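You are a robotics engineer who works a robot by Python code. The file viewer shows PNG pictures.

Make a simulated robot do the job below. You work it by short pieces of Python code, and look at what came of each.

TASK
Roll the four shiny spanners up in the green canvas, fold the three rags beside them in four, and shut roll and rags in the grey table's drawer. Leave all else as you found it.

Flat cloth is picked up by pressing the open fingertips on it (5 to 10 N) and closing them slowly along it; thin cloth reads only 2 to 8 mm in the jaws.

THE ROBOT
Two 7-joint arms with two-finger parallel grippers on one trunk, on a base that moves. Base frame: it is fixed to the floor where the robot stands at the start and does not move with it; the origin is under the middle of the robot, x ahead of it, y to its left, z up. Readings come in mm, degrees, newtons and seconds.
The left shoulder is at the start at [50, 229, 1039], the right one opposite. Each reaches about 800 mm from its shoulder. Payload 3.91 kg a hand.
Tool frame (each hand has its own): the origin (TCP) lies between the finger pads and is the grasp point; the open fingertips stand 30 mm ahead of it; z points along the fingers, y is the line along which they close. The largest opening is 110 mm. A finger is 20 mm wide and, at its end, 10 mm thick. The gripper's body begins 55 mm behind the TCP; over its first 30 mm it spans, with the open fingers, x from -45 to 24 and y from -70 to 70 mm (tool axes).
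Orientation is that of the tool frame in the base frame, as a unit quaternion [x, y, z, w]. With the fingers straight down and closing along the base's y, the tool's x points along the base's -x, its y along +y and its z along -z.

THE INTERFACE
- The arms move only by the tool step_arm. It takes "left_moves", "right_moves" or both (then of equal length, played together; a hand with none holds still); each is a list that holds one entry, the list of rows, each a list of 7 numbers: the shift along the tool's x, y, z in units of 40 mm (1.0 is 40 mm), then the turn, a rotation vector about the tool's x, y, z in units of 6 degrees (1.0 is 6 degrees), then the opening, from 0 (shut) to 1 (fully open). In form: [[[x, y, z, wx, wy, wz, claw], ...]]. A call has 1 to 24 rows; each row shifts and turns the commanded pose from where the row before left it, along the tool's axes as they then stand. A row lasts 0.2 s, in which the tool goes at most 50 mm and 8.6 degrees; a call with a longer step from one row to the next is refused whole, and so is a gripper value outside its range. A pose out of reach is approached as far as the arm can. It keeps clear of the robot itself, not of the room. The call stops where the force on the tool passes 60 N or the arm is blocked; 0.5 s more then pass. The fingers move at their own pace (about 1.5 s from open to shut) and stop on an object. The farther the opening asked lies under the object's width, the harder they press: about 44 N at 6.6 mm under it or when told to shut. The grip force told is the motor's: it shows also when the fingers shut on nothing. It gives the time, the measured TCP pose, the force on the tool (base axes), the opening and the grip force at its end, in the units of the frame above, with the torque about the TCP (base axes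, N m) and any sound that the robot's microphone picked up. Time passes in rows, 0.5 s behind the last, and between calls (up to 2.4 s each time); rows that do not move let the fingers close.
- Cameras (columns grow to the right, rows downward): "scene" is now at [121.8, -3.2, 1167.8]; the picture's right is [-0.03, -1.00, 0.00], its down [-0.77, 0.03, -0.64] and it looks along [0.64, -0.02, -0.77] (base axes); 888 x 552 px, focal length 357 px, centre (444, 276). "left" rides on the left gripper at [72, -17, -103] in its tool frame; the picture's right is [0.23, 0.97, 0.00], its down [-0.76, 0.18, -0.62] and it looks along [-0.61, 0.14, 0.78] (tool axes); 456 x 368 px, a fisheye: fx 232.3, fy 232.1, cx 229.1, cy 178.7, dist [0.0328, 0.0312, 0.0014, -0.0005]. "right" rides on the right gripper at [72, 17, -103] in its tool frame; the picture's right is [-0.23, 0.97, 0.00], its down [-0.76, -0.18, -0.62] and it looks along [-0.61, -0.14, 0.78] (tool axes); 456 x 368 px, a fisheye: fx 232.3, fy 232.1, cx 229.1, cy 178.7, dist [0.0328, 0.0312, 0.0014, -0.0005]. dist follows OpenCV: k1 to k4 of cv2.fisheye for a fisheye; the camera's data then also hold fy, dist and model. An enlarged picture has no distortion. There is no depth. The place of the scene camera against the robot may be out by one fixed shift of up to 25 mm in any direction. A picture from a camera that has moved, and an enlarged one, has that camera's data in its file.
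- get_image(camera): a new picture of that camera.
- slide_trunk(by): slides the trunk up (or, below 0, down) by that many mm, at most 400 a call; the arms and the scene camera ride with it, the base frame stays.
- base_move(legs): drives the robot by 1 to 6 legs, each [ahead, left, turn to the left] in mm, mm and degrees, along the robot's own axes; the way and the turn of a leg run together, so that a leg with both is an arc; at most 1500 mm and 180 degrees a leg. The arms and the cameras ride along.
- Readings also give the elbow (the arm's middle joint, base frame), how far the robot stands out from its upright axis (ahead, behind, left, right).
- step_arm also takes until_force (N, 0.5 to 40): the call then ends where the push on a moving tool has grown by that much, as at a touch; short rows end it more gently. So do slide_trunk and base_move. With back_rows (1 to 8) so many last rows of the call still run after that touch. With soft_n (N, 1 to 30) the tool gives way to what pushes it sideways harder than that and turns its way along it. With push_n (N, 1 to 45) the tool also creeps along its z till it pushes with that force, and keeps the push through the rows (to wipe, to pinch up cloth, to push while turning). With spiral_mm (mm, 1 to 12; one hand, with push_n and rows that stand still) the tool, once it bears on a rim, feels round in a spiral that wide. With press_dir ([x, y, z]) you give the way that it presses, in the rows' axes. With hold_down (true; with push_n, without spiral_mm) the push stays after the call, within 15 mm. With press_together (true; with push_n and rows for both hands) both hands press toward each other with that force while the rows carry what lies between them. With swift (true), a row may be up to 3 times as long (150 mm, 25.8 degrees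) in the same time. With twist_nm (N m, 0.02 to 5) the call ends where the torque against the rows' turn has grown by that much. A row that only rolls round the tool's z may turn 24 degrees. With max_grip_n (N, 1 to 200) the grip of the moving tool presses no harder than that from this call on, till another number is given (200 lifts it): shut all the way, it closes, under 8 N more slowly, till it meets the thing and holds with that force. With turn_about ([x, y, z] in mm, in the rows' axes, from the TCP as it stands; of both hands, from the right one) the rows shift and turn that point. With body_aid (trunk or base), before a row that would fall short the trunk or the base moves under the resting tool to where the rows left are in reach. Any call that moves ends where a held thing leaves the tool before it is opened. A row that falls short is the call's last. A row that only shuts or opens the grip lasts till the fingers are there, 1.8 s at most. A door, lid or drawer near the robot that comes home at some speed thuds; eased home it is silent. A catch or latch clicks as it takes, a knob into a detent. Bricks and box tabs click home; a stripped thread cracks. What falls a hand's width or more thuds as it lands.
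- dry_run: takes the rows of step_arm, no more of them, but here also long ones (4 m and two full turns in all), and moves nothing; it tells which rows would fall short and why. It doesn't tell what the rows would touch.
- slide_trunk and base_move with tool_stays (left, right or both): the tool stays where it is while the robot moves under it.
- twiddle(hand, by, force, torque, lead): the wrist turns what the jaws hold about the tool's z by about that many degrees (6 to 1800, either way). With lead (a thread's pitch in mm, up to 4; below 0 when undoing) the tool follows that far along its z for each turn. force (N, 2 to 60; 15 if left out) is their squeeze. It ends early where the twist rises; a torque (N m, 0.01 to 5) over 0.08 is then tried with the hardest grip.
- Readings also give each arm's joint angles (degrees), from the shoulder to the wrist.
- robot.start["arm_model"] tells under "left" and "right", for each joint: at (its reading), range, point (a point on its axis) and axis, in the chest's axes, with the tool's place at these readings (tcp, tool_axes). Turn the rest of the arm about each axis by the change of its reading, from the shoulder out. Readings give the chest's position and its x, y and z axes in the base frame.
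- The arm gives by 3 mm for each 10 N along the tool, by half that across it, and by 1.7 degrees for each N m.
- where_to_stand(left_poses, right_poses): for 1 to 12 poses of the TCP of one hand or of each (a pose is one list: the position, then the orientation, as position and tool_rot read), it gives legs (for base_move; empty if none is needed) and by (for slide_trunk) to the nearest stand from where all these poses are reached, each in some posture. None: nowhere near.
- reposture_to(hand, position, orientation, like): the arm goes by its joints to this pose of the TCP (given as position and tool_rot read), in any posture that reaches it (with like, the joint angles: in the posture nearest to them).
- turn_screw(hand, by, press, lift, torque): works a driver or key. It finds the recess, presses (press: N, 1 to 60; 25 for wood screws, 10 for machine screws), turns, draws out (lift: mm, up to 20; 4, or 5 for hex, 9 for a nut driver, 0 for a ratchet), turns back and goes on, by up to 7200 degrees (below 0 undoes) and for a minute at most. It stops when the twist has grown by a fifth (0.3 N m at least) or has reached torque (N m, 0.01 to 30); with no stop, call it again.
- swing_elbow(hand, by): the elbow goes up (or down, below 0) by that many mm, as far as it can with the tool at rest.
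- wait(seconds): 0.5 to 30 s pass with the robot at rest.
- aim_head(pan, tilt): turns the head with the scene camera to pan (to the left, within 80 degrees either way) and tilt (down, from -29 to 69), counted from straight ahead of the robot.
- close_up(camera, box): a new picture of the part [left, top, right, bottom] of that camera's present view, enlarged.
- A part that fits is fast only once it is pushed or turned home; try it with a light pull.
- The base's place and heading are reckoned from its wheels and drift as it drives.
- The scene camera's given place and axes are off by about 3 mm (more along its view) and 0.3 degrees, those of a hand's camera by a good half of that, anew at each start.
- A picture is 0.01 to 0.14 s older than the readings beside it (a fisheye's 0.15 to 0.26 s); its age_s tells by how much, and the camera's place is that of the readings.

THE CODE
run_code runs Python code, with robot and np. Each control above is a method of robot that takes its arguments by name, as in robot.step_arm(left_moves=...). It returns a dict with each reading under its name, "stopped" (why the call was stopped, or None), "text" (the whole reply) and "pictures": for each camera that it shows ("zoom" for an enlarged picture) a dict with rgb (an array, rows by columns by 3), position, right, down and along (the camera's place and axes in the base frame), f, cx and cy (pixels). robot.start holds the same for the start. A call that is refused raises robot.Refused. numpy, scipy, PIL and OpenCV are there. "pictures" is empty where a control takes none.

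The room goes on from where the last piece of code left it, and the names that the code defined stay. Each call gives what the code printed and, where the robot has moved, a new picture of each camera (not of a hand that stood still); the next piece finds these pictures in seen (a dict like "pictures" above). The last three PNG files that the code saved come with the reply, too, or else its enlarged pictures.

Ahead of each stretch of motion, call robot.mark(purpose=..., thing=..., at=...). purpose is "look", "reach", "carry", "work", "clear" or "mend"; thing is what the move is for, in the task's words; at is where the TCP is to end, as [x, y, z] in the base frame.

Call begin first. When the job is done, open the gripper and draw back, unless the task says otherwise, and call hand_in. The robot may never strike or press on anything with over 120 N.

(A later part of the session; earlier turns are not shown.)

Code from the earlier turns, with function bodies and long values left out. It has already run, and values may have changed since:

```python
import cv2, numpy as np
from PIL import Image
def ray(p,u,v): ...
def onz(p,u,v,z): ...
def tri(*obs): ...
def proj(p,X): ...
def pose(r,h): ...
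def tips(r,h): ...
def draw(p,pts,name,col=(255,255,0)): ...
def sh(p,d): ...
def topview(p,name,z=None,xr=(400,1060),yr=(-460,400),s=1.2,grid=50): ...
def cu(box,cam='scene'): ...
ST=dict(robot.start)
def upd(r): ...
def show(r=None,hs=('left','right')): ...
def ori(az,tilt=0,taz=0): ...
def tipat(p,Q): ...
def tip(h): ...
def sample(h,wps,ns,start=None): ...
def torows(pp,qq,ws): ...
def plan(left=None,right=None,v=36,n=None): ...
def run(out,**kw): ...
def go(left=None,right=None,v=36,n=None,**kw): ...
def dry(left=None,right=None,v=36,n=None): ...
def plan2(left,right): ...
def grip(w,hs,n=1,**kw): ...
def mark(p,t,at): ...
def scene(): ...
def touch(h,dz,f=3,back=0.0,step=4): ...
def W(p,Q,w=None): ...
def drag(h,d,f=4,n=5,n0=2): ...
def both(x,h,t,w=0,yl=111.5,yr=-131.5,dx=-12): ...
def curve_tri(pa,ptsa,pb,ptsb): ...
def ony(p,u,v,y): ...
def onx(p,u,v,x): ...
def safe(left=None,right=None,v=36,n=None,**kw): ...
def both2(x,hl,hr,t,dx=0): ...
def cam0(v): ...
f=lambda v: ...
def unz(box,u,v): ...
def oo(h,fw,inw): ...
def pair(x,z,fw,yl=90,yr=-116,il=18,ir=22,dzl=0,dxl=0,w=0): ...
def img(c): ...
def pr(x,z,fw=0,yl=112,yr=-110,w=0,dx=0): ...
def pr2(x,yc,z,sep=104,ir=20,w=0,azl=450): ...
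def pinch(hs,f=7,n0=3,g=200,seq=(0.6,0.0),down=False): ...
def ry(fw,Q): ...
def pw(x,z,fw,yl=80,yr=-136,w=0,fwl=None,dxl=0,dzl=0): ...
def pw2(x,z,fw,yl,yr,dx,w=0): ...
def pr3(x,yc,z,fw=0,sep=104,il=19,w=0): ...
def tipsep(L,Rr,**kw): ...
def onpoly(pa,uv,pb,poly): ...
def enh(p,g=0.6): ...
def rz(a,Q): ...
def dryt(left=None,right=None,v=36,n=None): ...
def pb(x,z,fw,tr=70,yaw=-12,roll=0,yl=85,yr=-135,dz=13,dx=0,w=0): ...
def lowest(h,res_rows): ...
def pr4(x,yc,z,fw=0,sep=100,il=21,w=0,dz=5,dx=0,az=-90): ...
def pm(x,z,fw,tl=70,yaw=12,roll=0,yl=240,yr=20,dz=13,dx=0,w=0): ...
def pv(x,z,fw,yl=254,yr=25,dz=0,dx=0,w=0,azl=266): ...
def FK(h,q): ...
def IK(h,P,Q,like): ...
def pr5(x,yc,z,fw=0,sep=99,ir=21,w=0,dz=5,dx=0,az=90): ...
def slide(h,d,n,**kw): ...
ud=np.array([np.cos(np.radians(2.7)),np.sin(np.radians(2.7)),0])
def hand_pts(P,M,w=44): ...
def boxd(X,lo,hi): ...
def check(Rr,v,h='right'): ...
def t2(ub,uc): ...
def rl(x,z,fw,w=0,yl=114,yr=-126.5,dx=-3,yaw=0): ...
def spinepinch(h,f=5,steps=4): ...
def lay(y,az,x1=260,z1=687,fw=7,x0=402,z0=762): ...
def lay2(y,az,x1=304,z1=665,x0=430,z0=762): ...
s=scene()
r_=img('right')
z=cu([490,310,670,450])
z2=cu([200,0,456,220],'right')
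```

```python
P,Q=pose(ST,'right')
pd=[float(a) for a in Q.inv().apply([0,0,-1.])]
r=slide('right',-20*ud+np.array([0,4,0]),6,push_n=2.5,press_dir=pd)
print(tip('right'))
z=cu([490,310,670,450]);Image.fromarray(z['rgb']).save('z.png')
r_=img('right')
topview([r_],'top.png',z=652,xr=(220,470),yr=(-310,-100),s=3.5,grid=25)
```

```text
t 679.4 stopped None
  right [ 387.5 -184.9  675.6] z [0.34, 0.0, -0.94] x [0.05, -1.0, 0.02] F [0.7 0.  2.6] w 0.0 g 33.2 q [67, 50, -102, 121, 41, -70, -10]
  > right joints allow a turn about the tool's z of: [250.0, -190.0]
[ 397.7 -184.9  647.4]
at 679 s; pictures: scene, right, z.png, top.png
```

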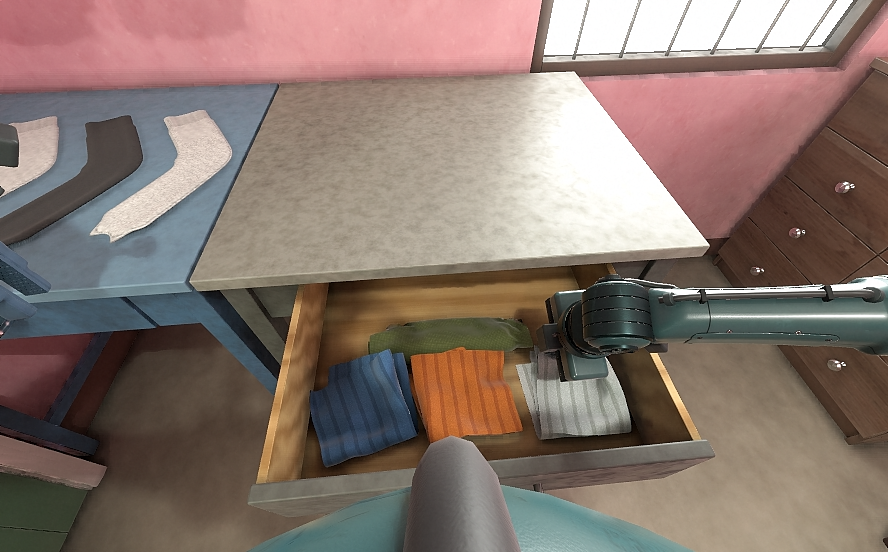

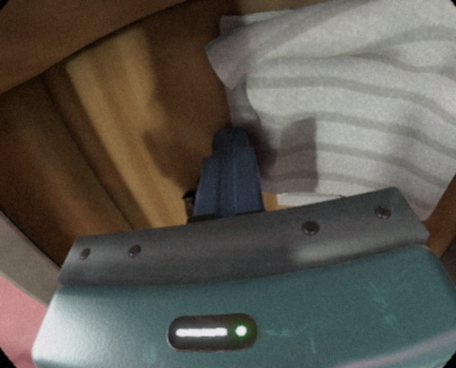

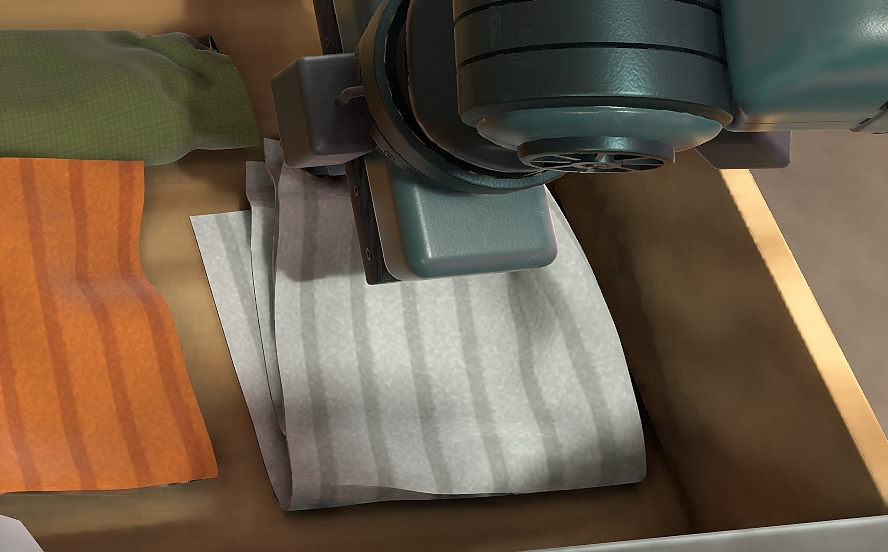

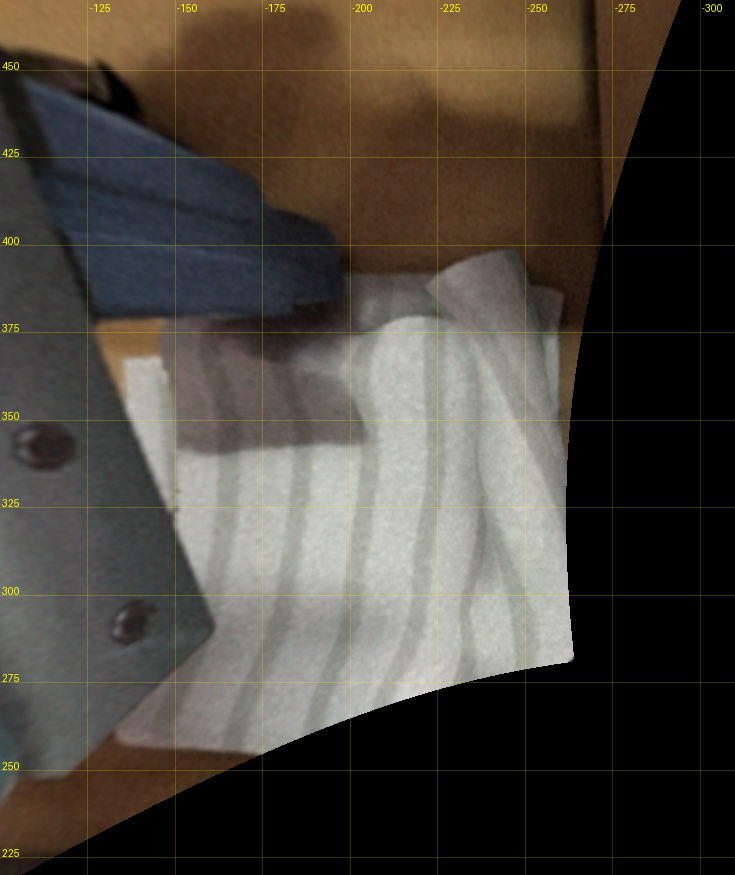

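```python
P,Q=pose(ST,'right')
pd=[float(a) for a in Q.inv().apply([0,0,-1.])]
r=slide('right',-18*ud+np.array([0,10,0]),6,push_n=2.5,press_dir=pd)
print(tip('right'))
z=cu([490,310,670,450]);Image.fromarray(z['rgb']).save('z.png')
r_=img('right')
topview([r_],'top.png',z=652,xr=(220,470),yr=(-310,-100),s=3.5,grid=25)
```

```text
t 681.0 stopped None
  right [ 369.6 -175.7  675.4] z [0.34, -0.0, -0.94] x [0.05, -1.0, 0.02] F [0.5 0.  2.6] w 0.0 g 32.8 q [66, 49, -103, 124, 38, -72, -7]
  > right joints allow a turn about the tool's z of: [250.0, -190.0]
[ 379.8 -175.7  647.2]
at 681 s; pictures: scene, right, z.png, top.png
```

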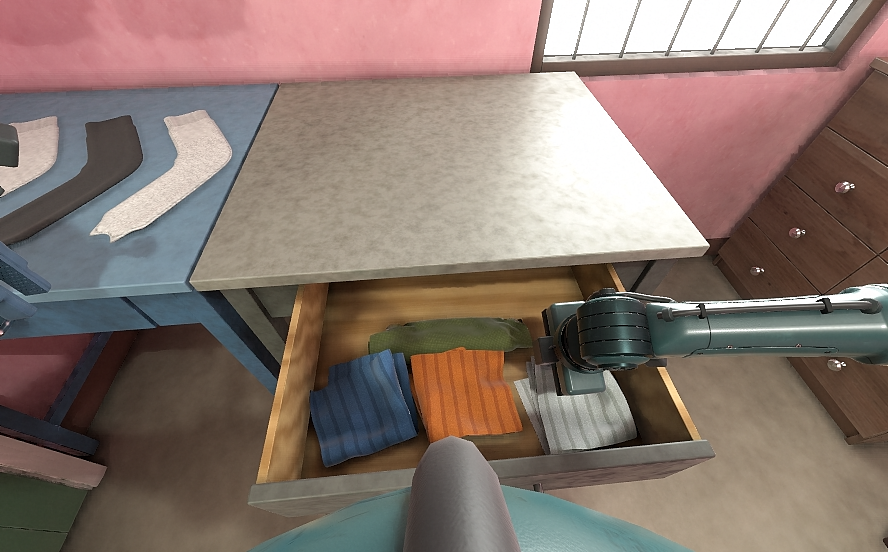

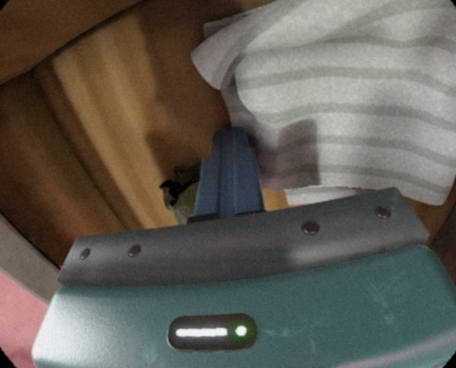

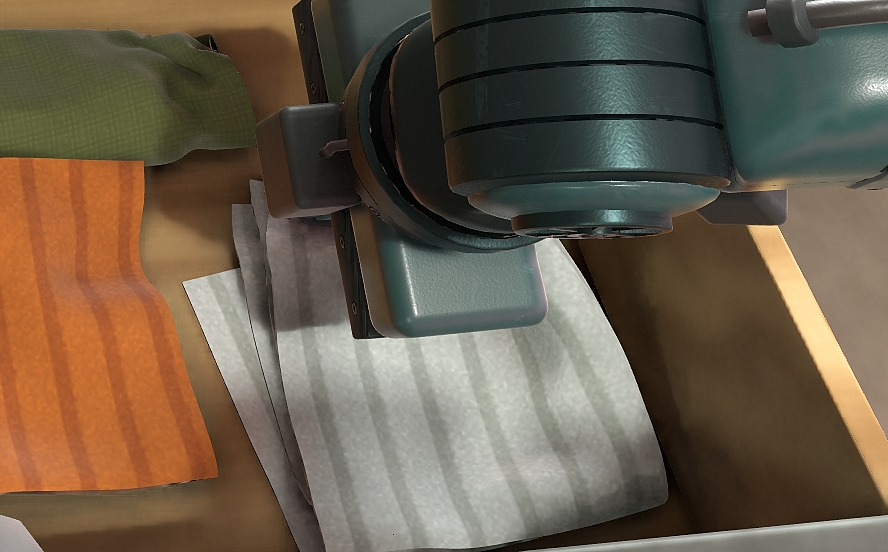

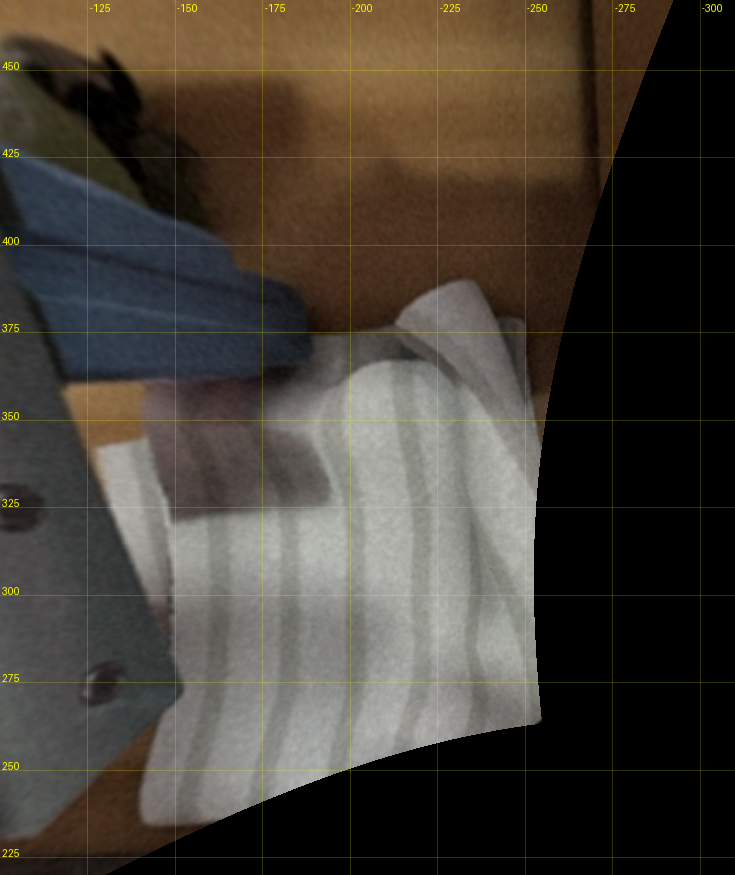

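```python
z=cu([140,150,220,230],'right');Image.fromarray(enh(z,1.6) if False else (255*(z['rgb']/255.)**0.55).astype(np.uint8)).resize((800,800),Image.LANCZOS).save('z.png')
z2=cu([470,300,560,360]);Image.fromarray((255*(z2['rgb']/255.)**0.7).astype(np.uint8)).save('z2.png')
z3=cu([355,300,455,365]);Image.fromarray((255*(z3['rgb']/255.)**0.7).astype(np.uint8)).save('z3.png')
```

```text
at 681 s; pictures: z.png, z2.png, z3.png
```

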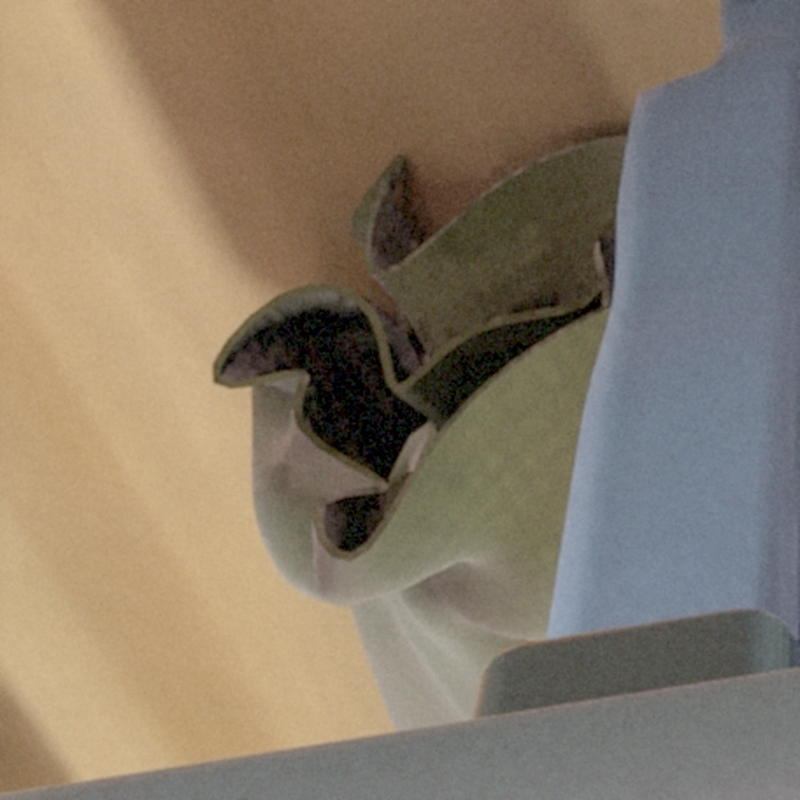

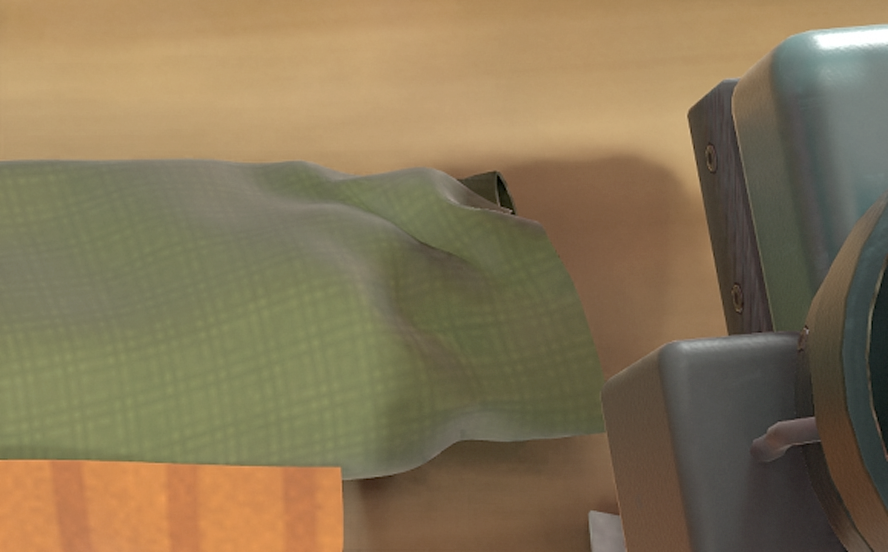

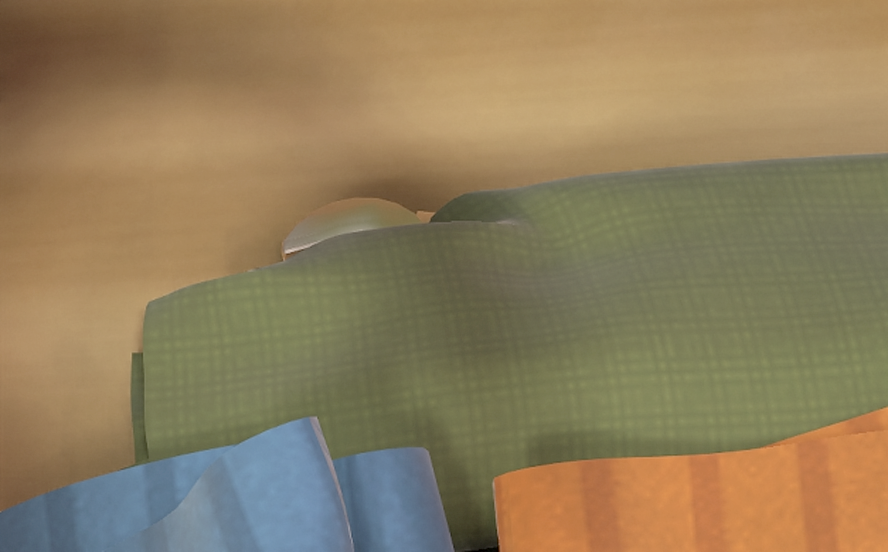

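```python
QS=pose(ST,'right')[1]
Q1=rz(8,ry(35,ori(-90)));QP=rz(22,ry(74,ori(-90)))
B=np.array([210,0,0.])
Rr=[W([386,-176,672],QS),W([392,-172,735],ry(24,ori(-87))),W([388,-165,800],Q1)]
print(dryt(right=Rr))
q=np.array(ST['right_joint angles'])
for p,Q in [([388,-165,800],Q1),(np.array([180,-152,735])+B,rz(16,ry(58,ori(-90)))),(np.array([195,-146,685])+B,QP),(np.array([350,-138,685])+B,QP),(np.array([501,-131,685])+B,QP)]:
    q,e=IK('right',tipat(p,Q),Q,q);print(np.round(q),round(e,1),np.round(FK('right',q)[2][3]),np.round(FK('right',q)[2][5]))
```

```text
(5, 'every row is in reach')
[ 79.  56. -94. 143.  41. -81.  -8.] 0.0 [ 225. -480. 1000.] [ 263. -182.  980.]
[  58.   60. -108.  139.  -17.  -67.    3.] 0.0 [ 185. -490.  940.] [ 211. -203.  852.]
[  49.   56. -113.  121.  -54.  -60.   25.] 0.0 [ 179. -477.  906.] [ 209. -225.  746.]
[  60.   44. -107.   98.  -43.  -42.   30.] 0.0 [ 243. -435.  914.] [ 364. -217.  746.]
[ 63.  25. -99.  58. -55. -20.  49.] 0.0 [ 298. -349.  901.] [ 515. -210.  746.]
at 681 s; pictures: scene
```

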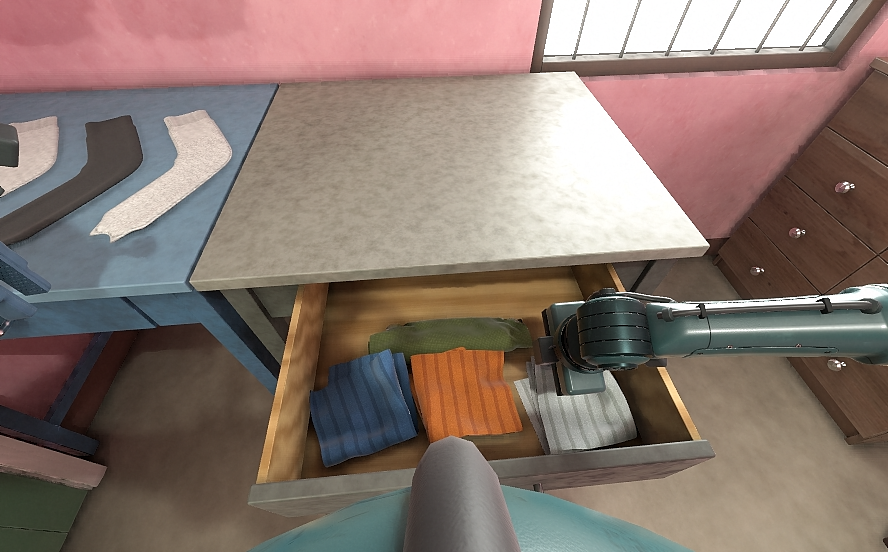

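```python
Q1=rz(6,ry(30,ori(-90)))
Rr=[W([388,-176,668],QS),W([398,-176,725],ry(23,ori(-87))),W([408,-172,792],Q1)]
mark('clear','white rag',Rr[-1][0])
r=safe(right=Rr,v=[14,30,36])
z=cu([290,300,660,480]);Image.fromarray(z['rgb']).save('z.png')
r_=img('right')
topview([r_],'top.png',z=652,xr=(200,480),yr=(-310,60),s=2.5,grid=25)
```

```text
t 683.3 stopped None
  right [ 392.6 -174.   816.4] z [0.5, 0.05, -0.87] x [0.1, -1.0, -0.0] F [-0.7  0.2 -0.5] w 0.0 g 33.9 q [80, 55, -93, 137, 49, -80, -11]
  > right joints allow a turn about the tool's z of: [230.0, -190.0]
at 683 s; pictures: scene, right, z.png, top.png
```

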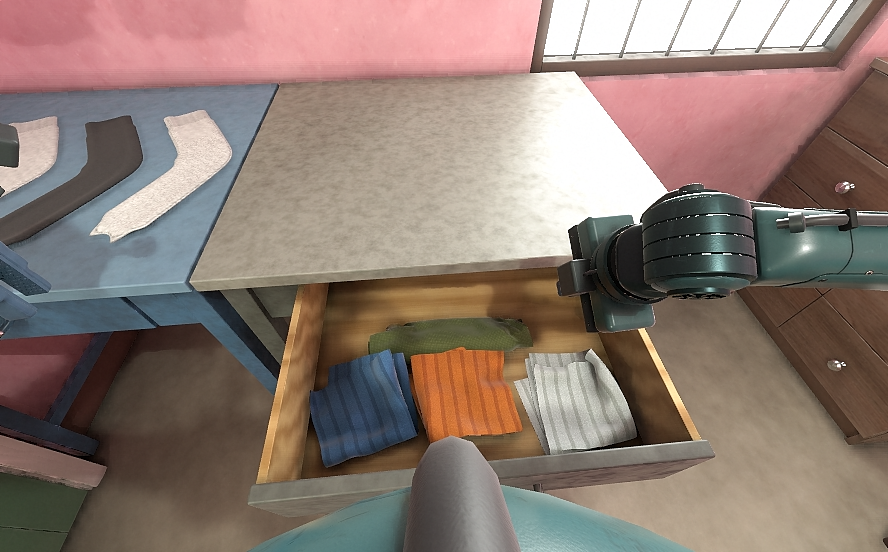

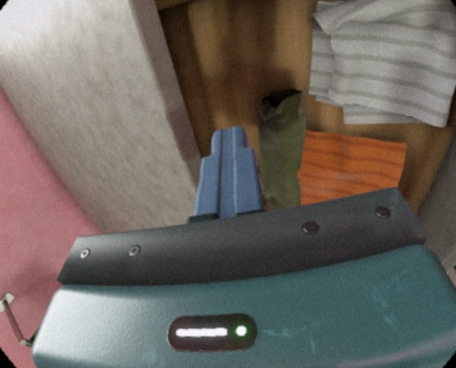

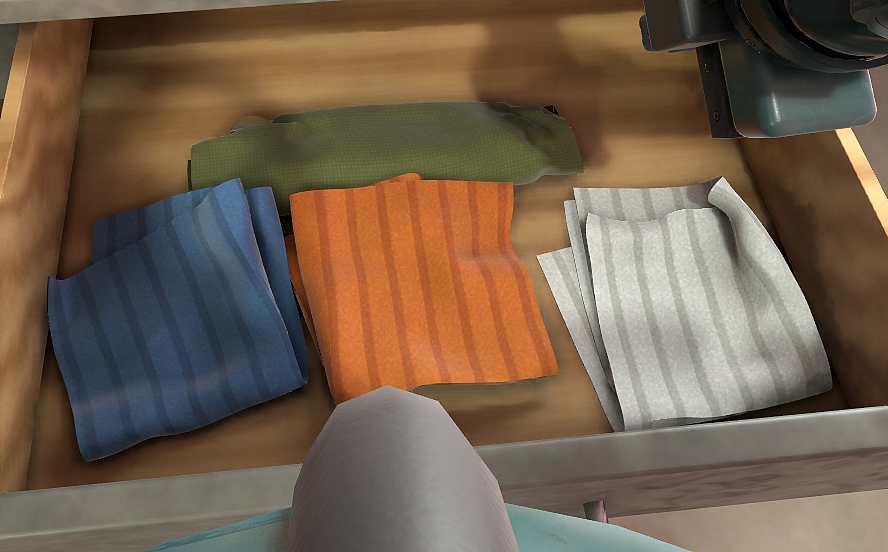

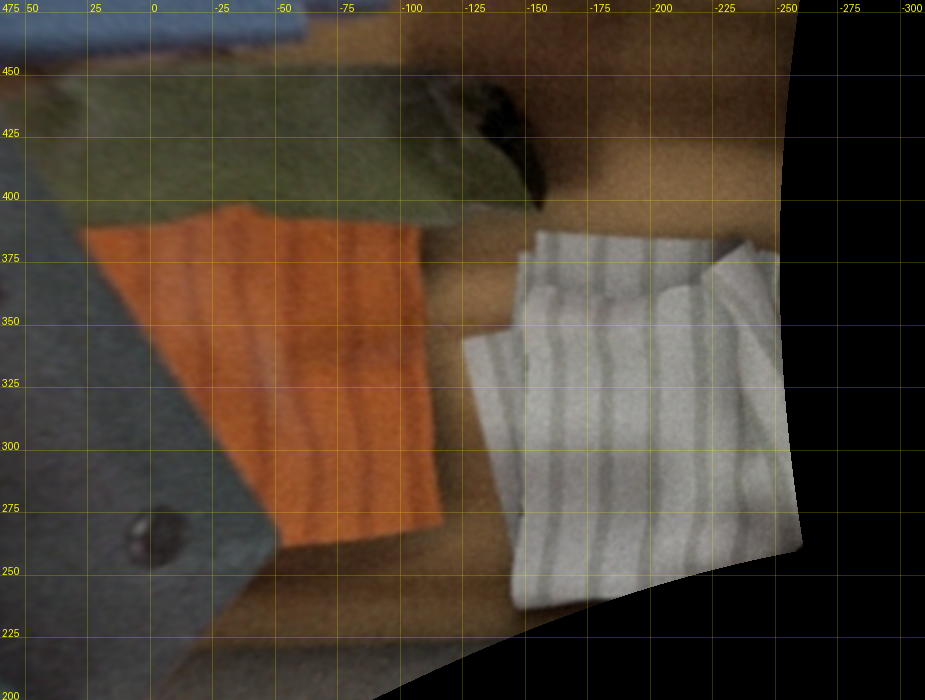

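```python
QP=rz(22,ry(74,ori(-90)))
mark('reach',"grey table's drawer",tipat([196,-146,685],QP))
r=upd(robot.base_move(legs=[[-225,0,0]]));show(r)
print(ST['robot x, y, heading'],tip('right'))
s=scene()
topview([s],'top.png',z=752,xr=(120,520),yr=(-330,230),s=1.8)
z=cu([300,270,640,420]);Image.fromarray(z['rgb']).save('z.png')
```

```text
t 685.2 stopped None
  left [129.9 389.8 910.3] z [0.0, -0.0, -1.0] x [0.17, -0.99, 0.0] F [-0.3 -0.9  0.5] w 18.0 g 0.0 q [108, 87, -96, 119, -83, 100, -46]
  right [ 169.8 -170.   816.4] z [0.5, 0.05, -0.87] x [0.1, -1.0, -0.0] F [-0.7  0.1 -0.6] w 0.0 g 33.3 q [80, 55, -93, 137, 49, -80, -11]
[-224.5, 5.6, -1.2] [ 184.7 -168.5  790.4]
at 685 s; pictures: scene, right, left, top.png, z.png
```

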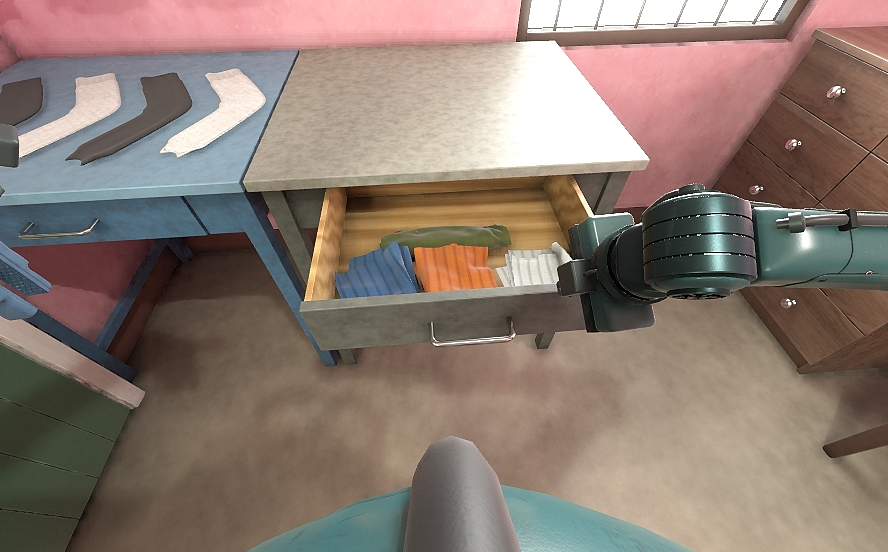

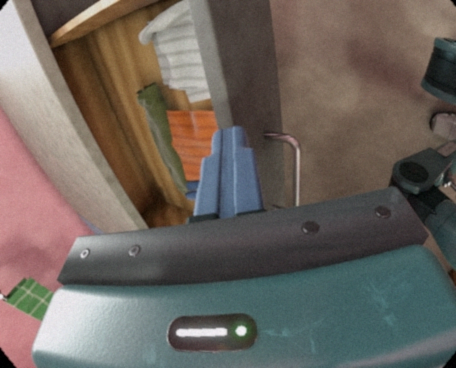

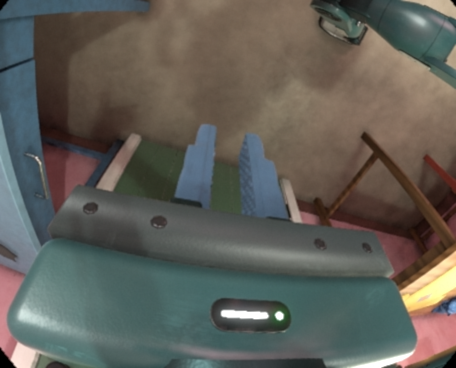

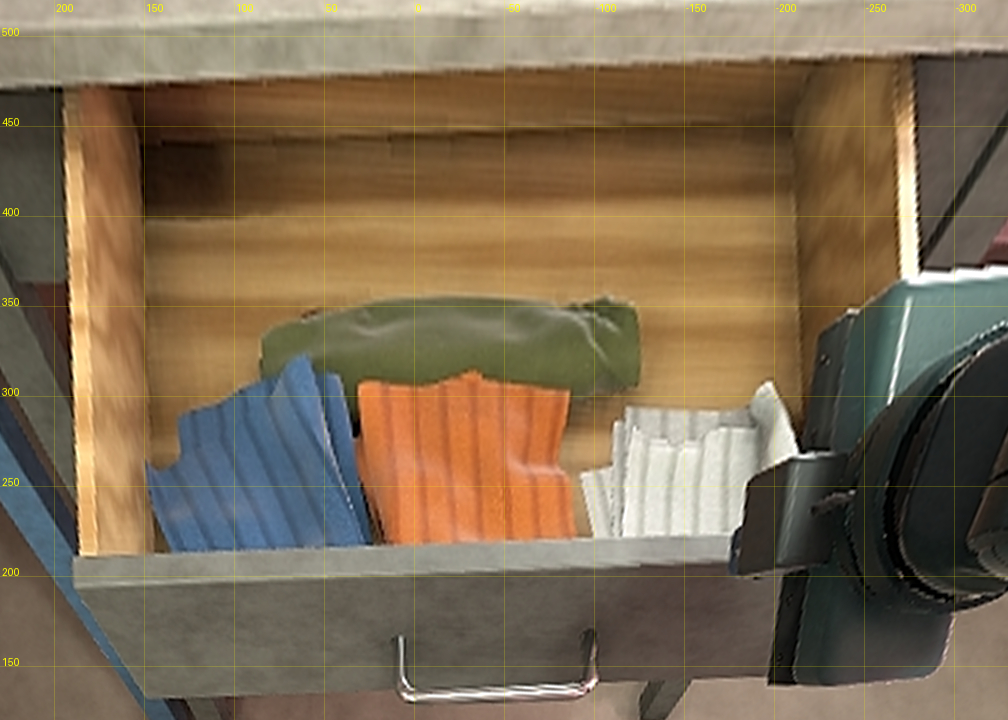

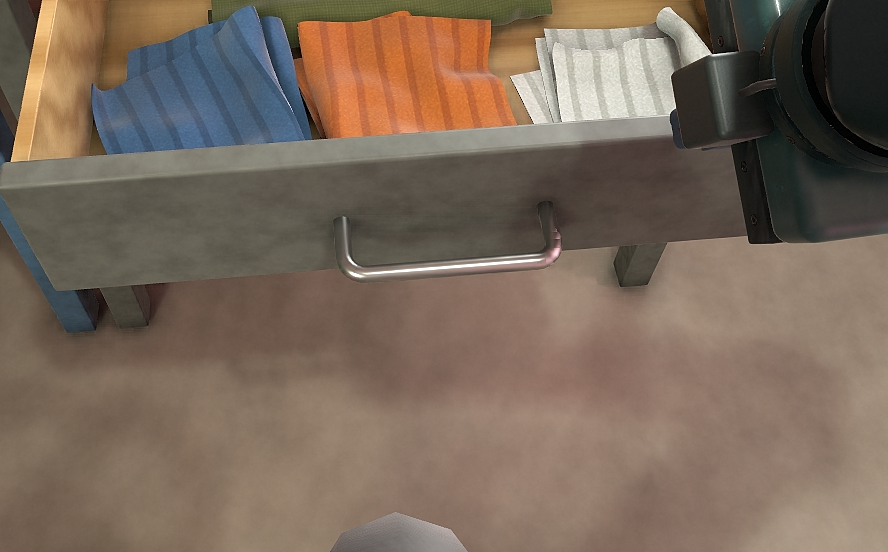

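```python
Rr=[W([176,-160,742],rz(14,ry(52,ori(-90)))),W([184,-151,698],rz(20,ry(68,ori(-90)))),W([198,-148,686],QP)]
check(Rr,[30,24,14])
r=safe(right=Rr,v=[30,24,14])
print(tip('right'),ST['right_elbow'])
Rp=[W(np.array([198,-148,686])+ud*150,QP),W(np.array([198,-148,686])+ud*303,QP)]
print(dryt(right=Rp))
```

```text
[(28, 82), (17, 64), (12, 49), (10, 36), (8, 30), (5, 25), (0, 23), (0, 22)]
t 687.9 stopped None
  right [ 171.8 -158.4  695.5] z [0.89, 0.36, -0.28] x [0.37, -0.93, -0.0] F [-1.8 -0.1 -0.6] w 0.0 g 33.0 q [46, 57, -107, 120, -53, -55, 24]
  > right joints allow a turn about the tool's z of: [310.0, -210.0]
[ 198.6 -147.7  687.1] [-53.1, -477.1, 904.0]
(10, 'every row is in reach')
at 688 s; pictures: scene, right
```

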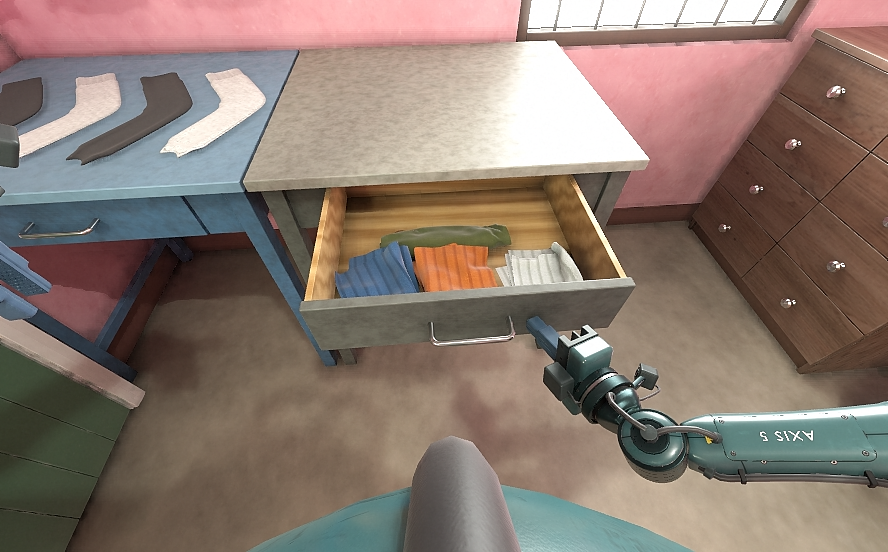

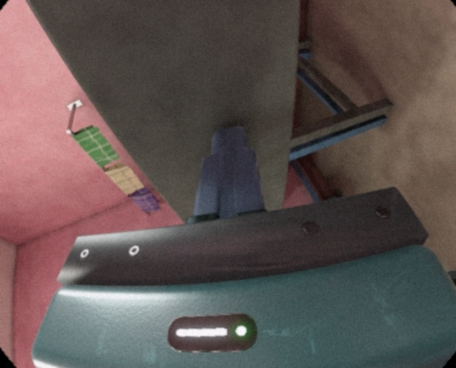

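```python
P,Q=pose(ST,'right')
mark('work',"grey table's drawer",P+ud*297)
steps=np.array([4,7,12,18,24,28,28,28,28,27,24,19,14,9,5.]);print(steps.sum())
d=Q.inv().apply(ud)
rows=[[float(a) for a in [*(d*s_/40),0,0,0,0]] for s_ in steps]
r=run({'right':rows});show(r,['right']);print(tip('right'),ST['right_elbow'])
z=cu([240,130,680,280]);Image.fromarray(z['rgb']).save('z.png')
```

```text
275.0
t 691.2 stopped None
  right [ 445.2 -146.2  696.6] z [0.89, 0.36, -0.27] x [0.37, -0.93, -0.0] F [-4.8 -2.9  0.6] w 0.0 g 33.5 q [59, 30, -92, 64, -51, -19, 39]
  > right joints allow a turn about the tool's z of: [340.0, -250.0]
[ 472.  -135.4  688.4] [58.0, -364.9, 891.1]
at 691 s; pictures: scene, right, z.png
```

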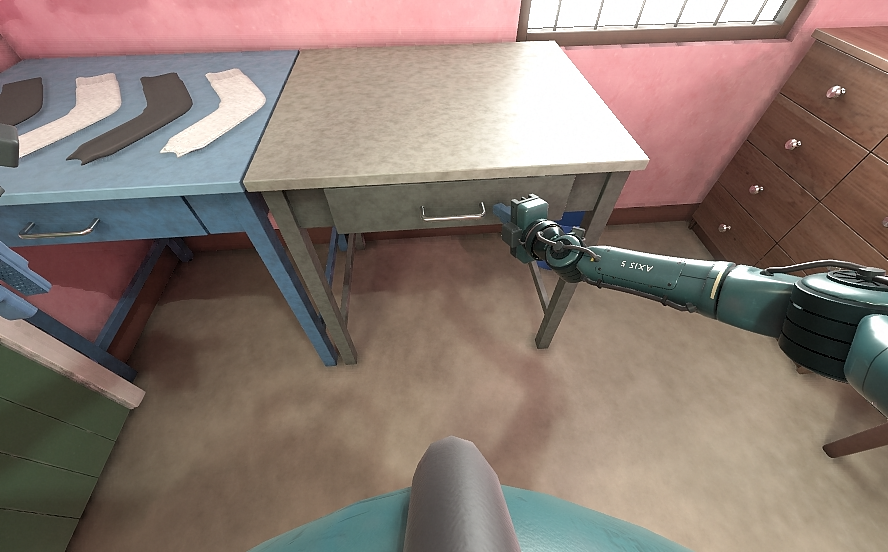

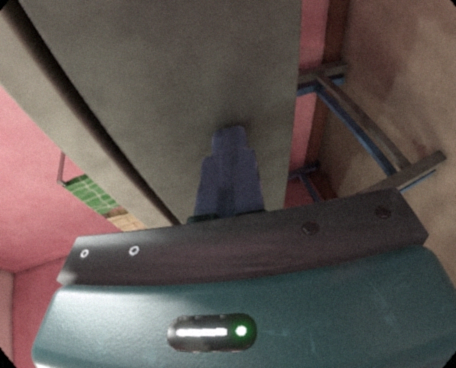

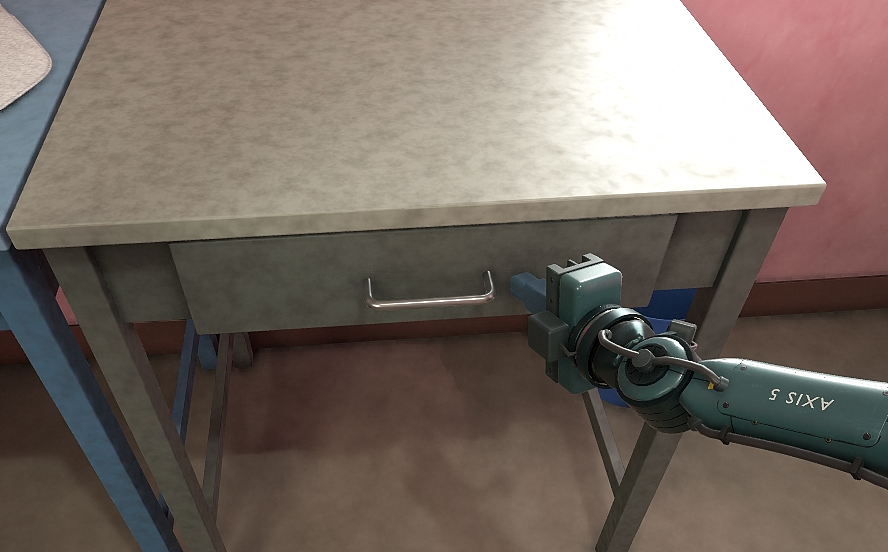

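```python
r=slide('right',ud*33,11,until_force=8);print(tip('right'))
z=cu([240,130,680,280]);Image.fromarray(z['rgb']).save('z.png')
```

```text
t 693.9 stopped stopped in row 10 (right hand): the force on the tool changed by as much as was asked; the commanded pose now lies on the row's line, as far along as the tool got
  right [ 467.4 -144.5  696.1] z [0.89, 0.36, -0.27] x [0.38, -0.93, 0.0] F [-5.8 -2.   0.5] w 0.0 g 33.0 q [59, 25, -90, 56, -59, -15, 46]
  > right joints allow a turn about the tool's z of: [340.0, -250.0]
  > heard: thud
  > stopped in row 10 (right hand): the force on the tool changed by as much as was asked; the commanded pose now lies on the row's line, as far along as the tool got
[ 494.1 -133.7  687.9]
at 694 s; pictures: scene, right, z.png
```

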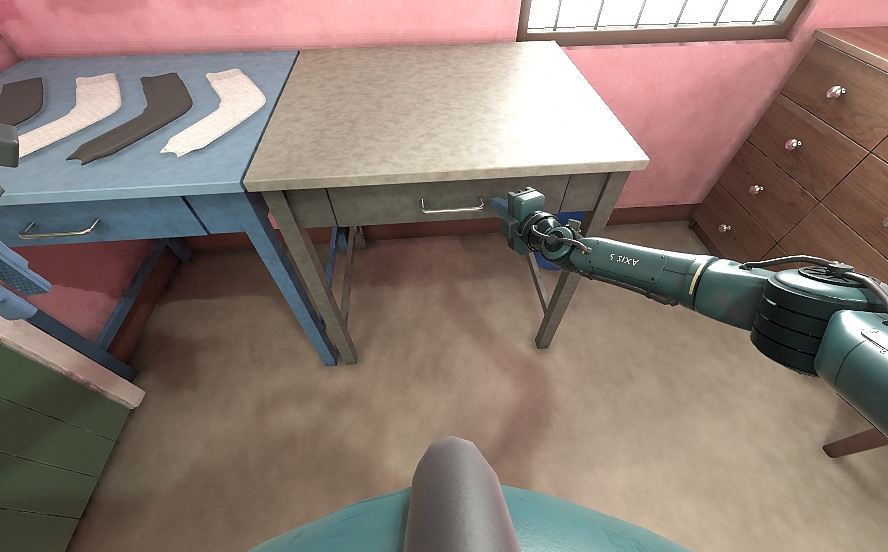

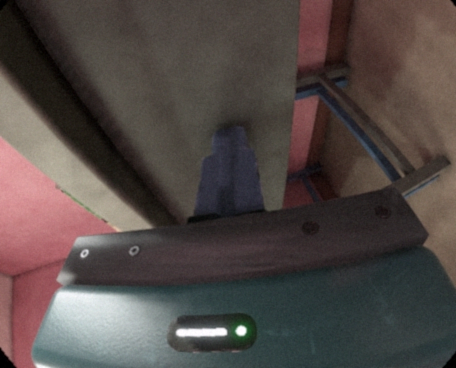

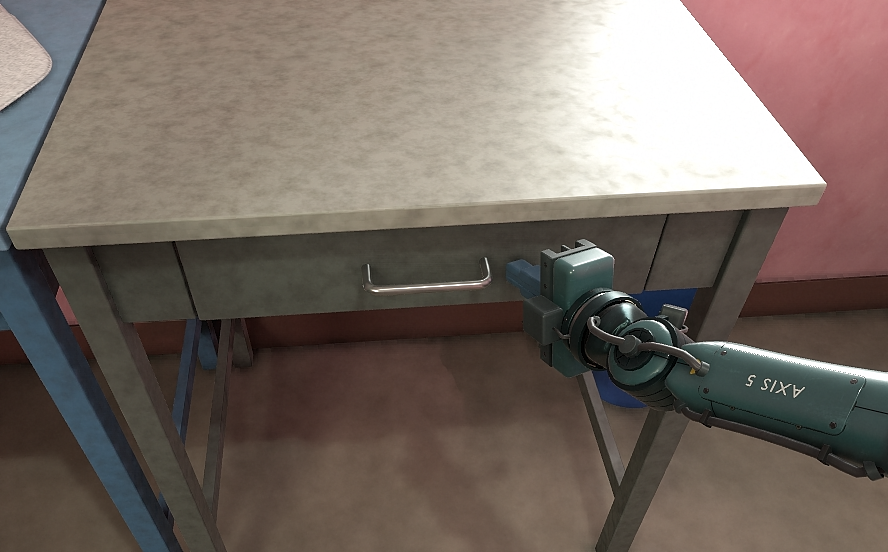

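```python
T=tip('right');PL,QL=pose(ST,'left')
Rr=[W(T+np.array([-50,-12,4]),QP,0),W([300,-215,770],rz(15,ry(55,ori(-90))),110)]
Ll=[(PL,QL,60),(PL,QL,110)]
mark('clear',"grey table's drawer",Rr[-1][0])
r=safe(left=Ll,right=Rr,v=[20,30])
z=cu([240,130,680,280]);Image.fromarray(z['rgb']).save('z.png')
z=cu([240,200,680,400]);Image.fromarray((255*(z['rgb']/255.)**0.7).astype(np.uint8)).save('z2.png')
Image.fromarray(img('right')['rgb']).resize((912,736),Image.LANCZOS).save('r.png')
```

```text
t 696.2 stopped None
  left [129.7 389.6 910.2] z [0.0, -0.0, -1.0] x [0.17, -0.99, 0.0] F [-0.1 -0.9  0.2] w 109.7 g 0.0 q [108, 87, -96, 119, -83, 100, -46]
  right [ 276.  -219.9  787. ] z [0.79, 0.21, -0.58] x [0.26, -0.97, 0.0] F [-1.4  0.3 -0.7] w 110.0 g 0.0 q [91, 60, -121, 121, 9, -42, 0]
  > left joints allow a turn about the tool's z of: [120.0, -210.0]
  > right joints allow a turn about the tool's z of: [280.0, -190.0]
at 696 s; pictures: scene, right, left, z.png, z2.png, r.png
```

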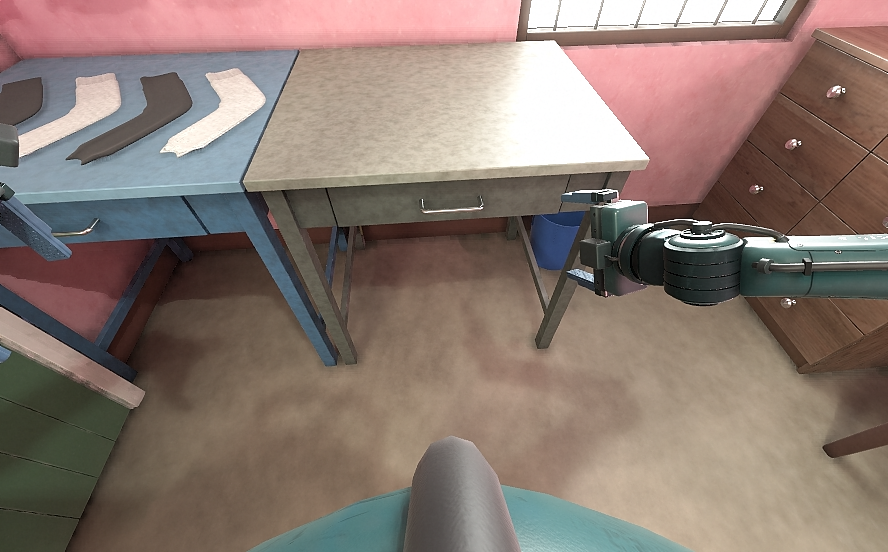

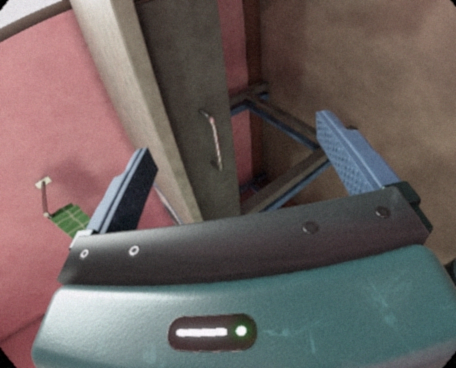

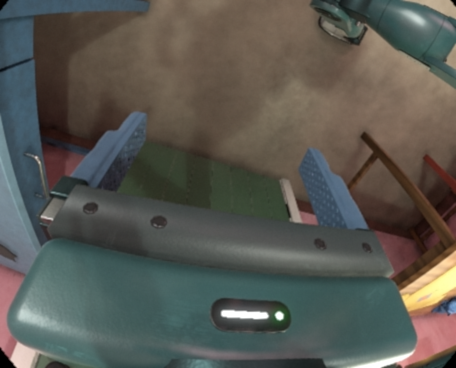

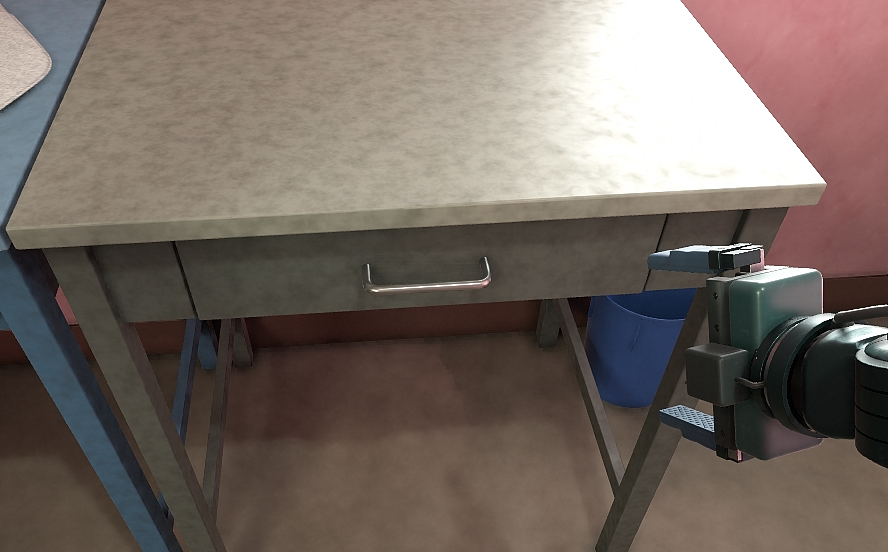

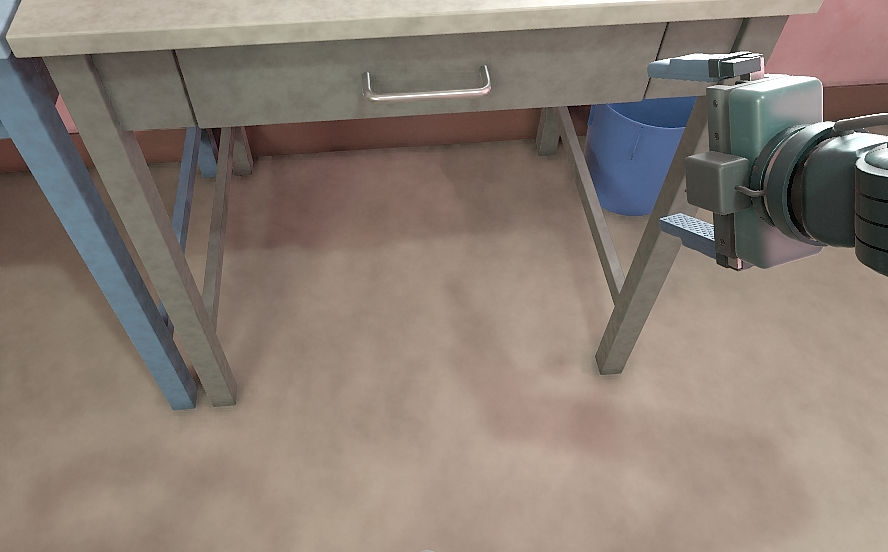

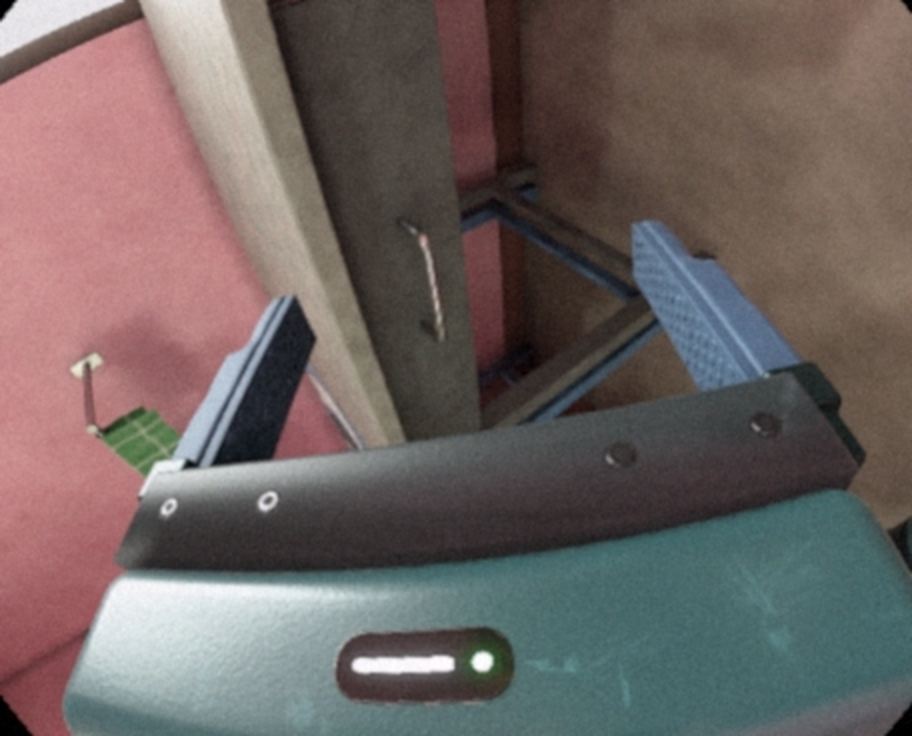

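Request:
hand_in()

```text
Handed in.
```

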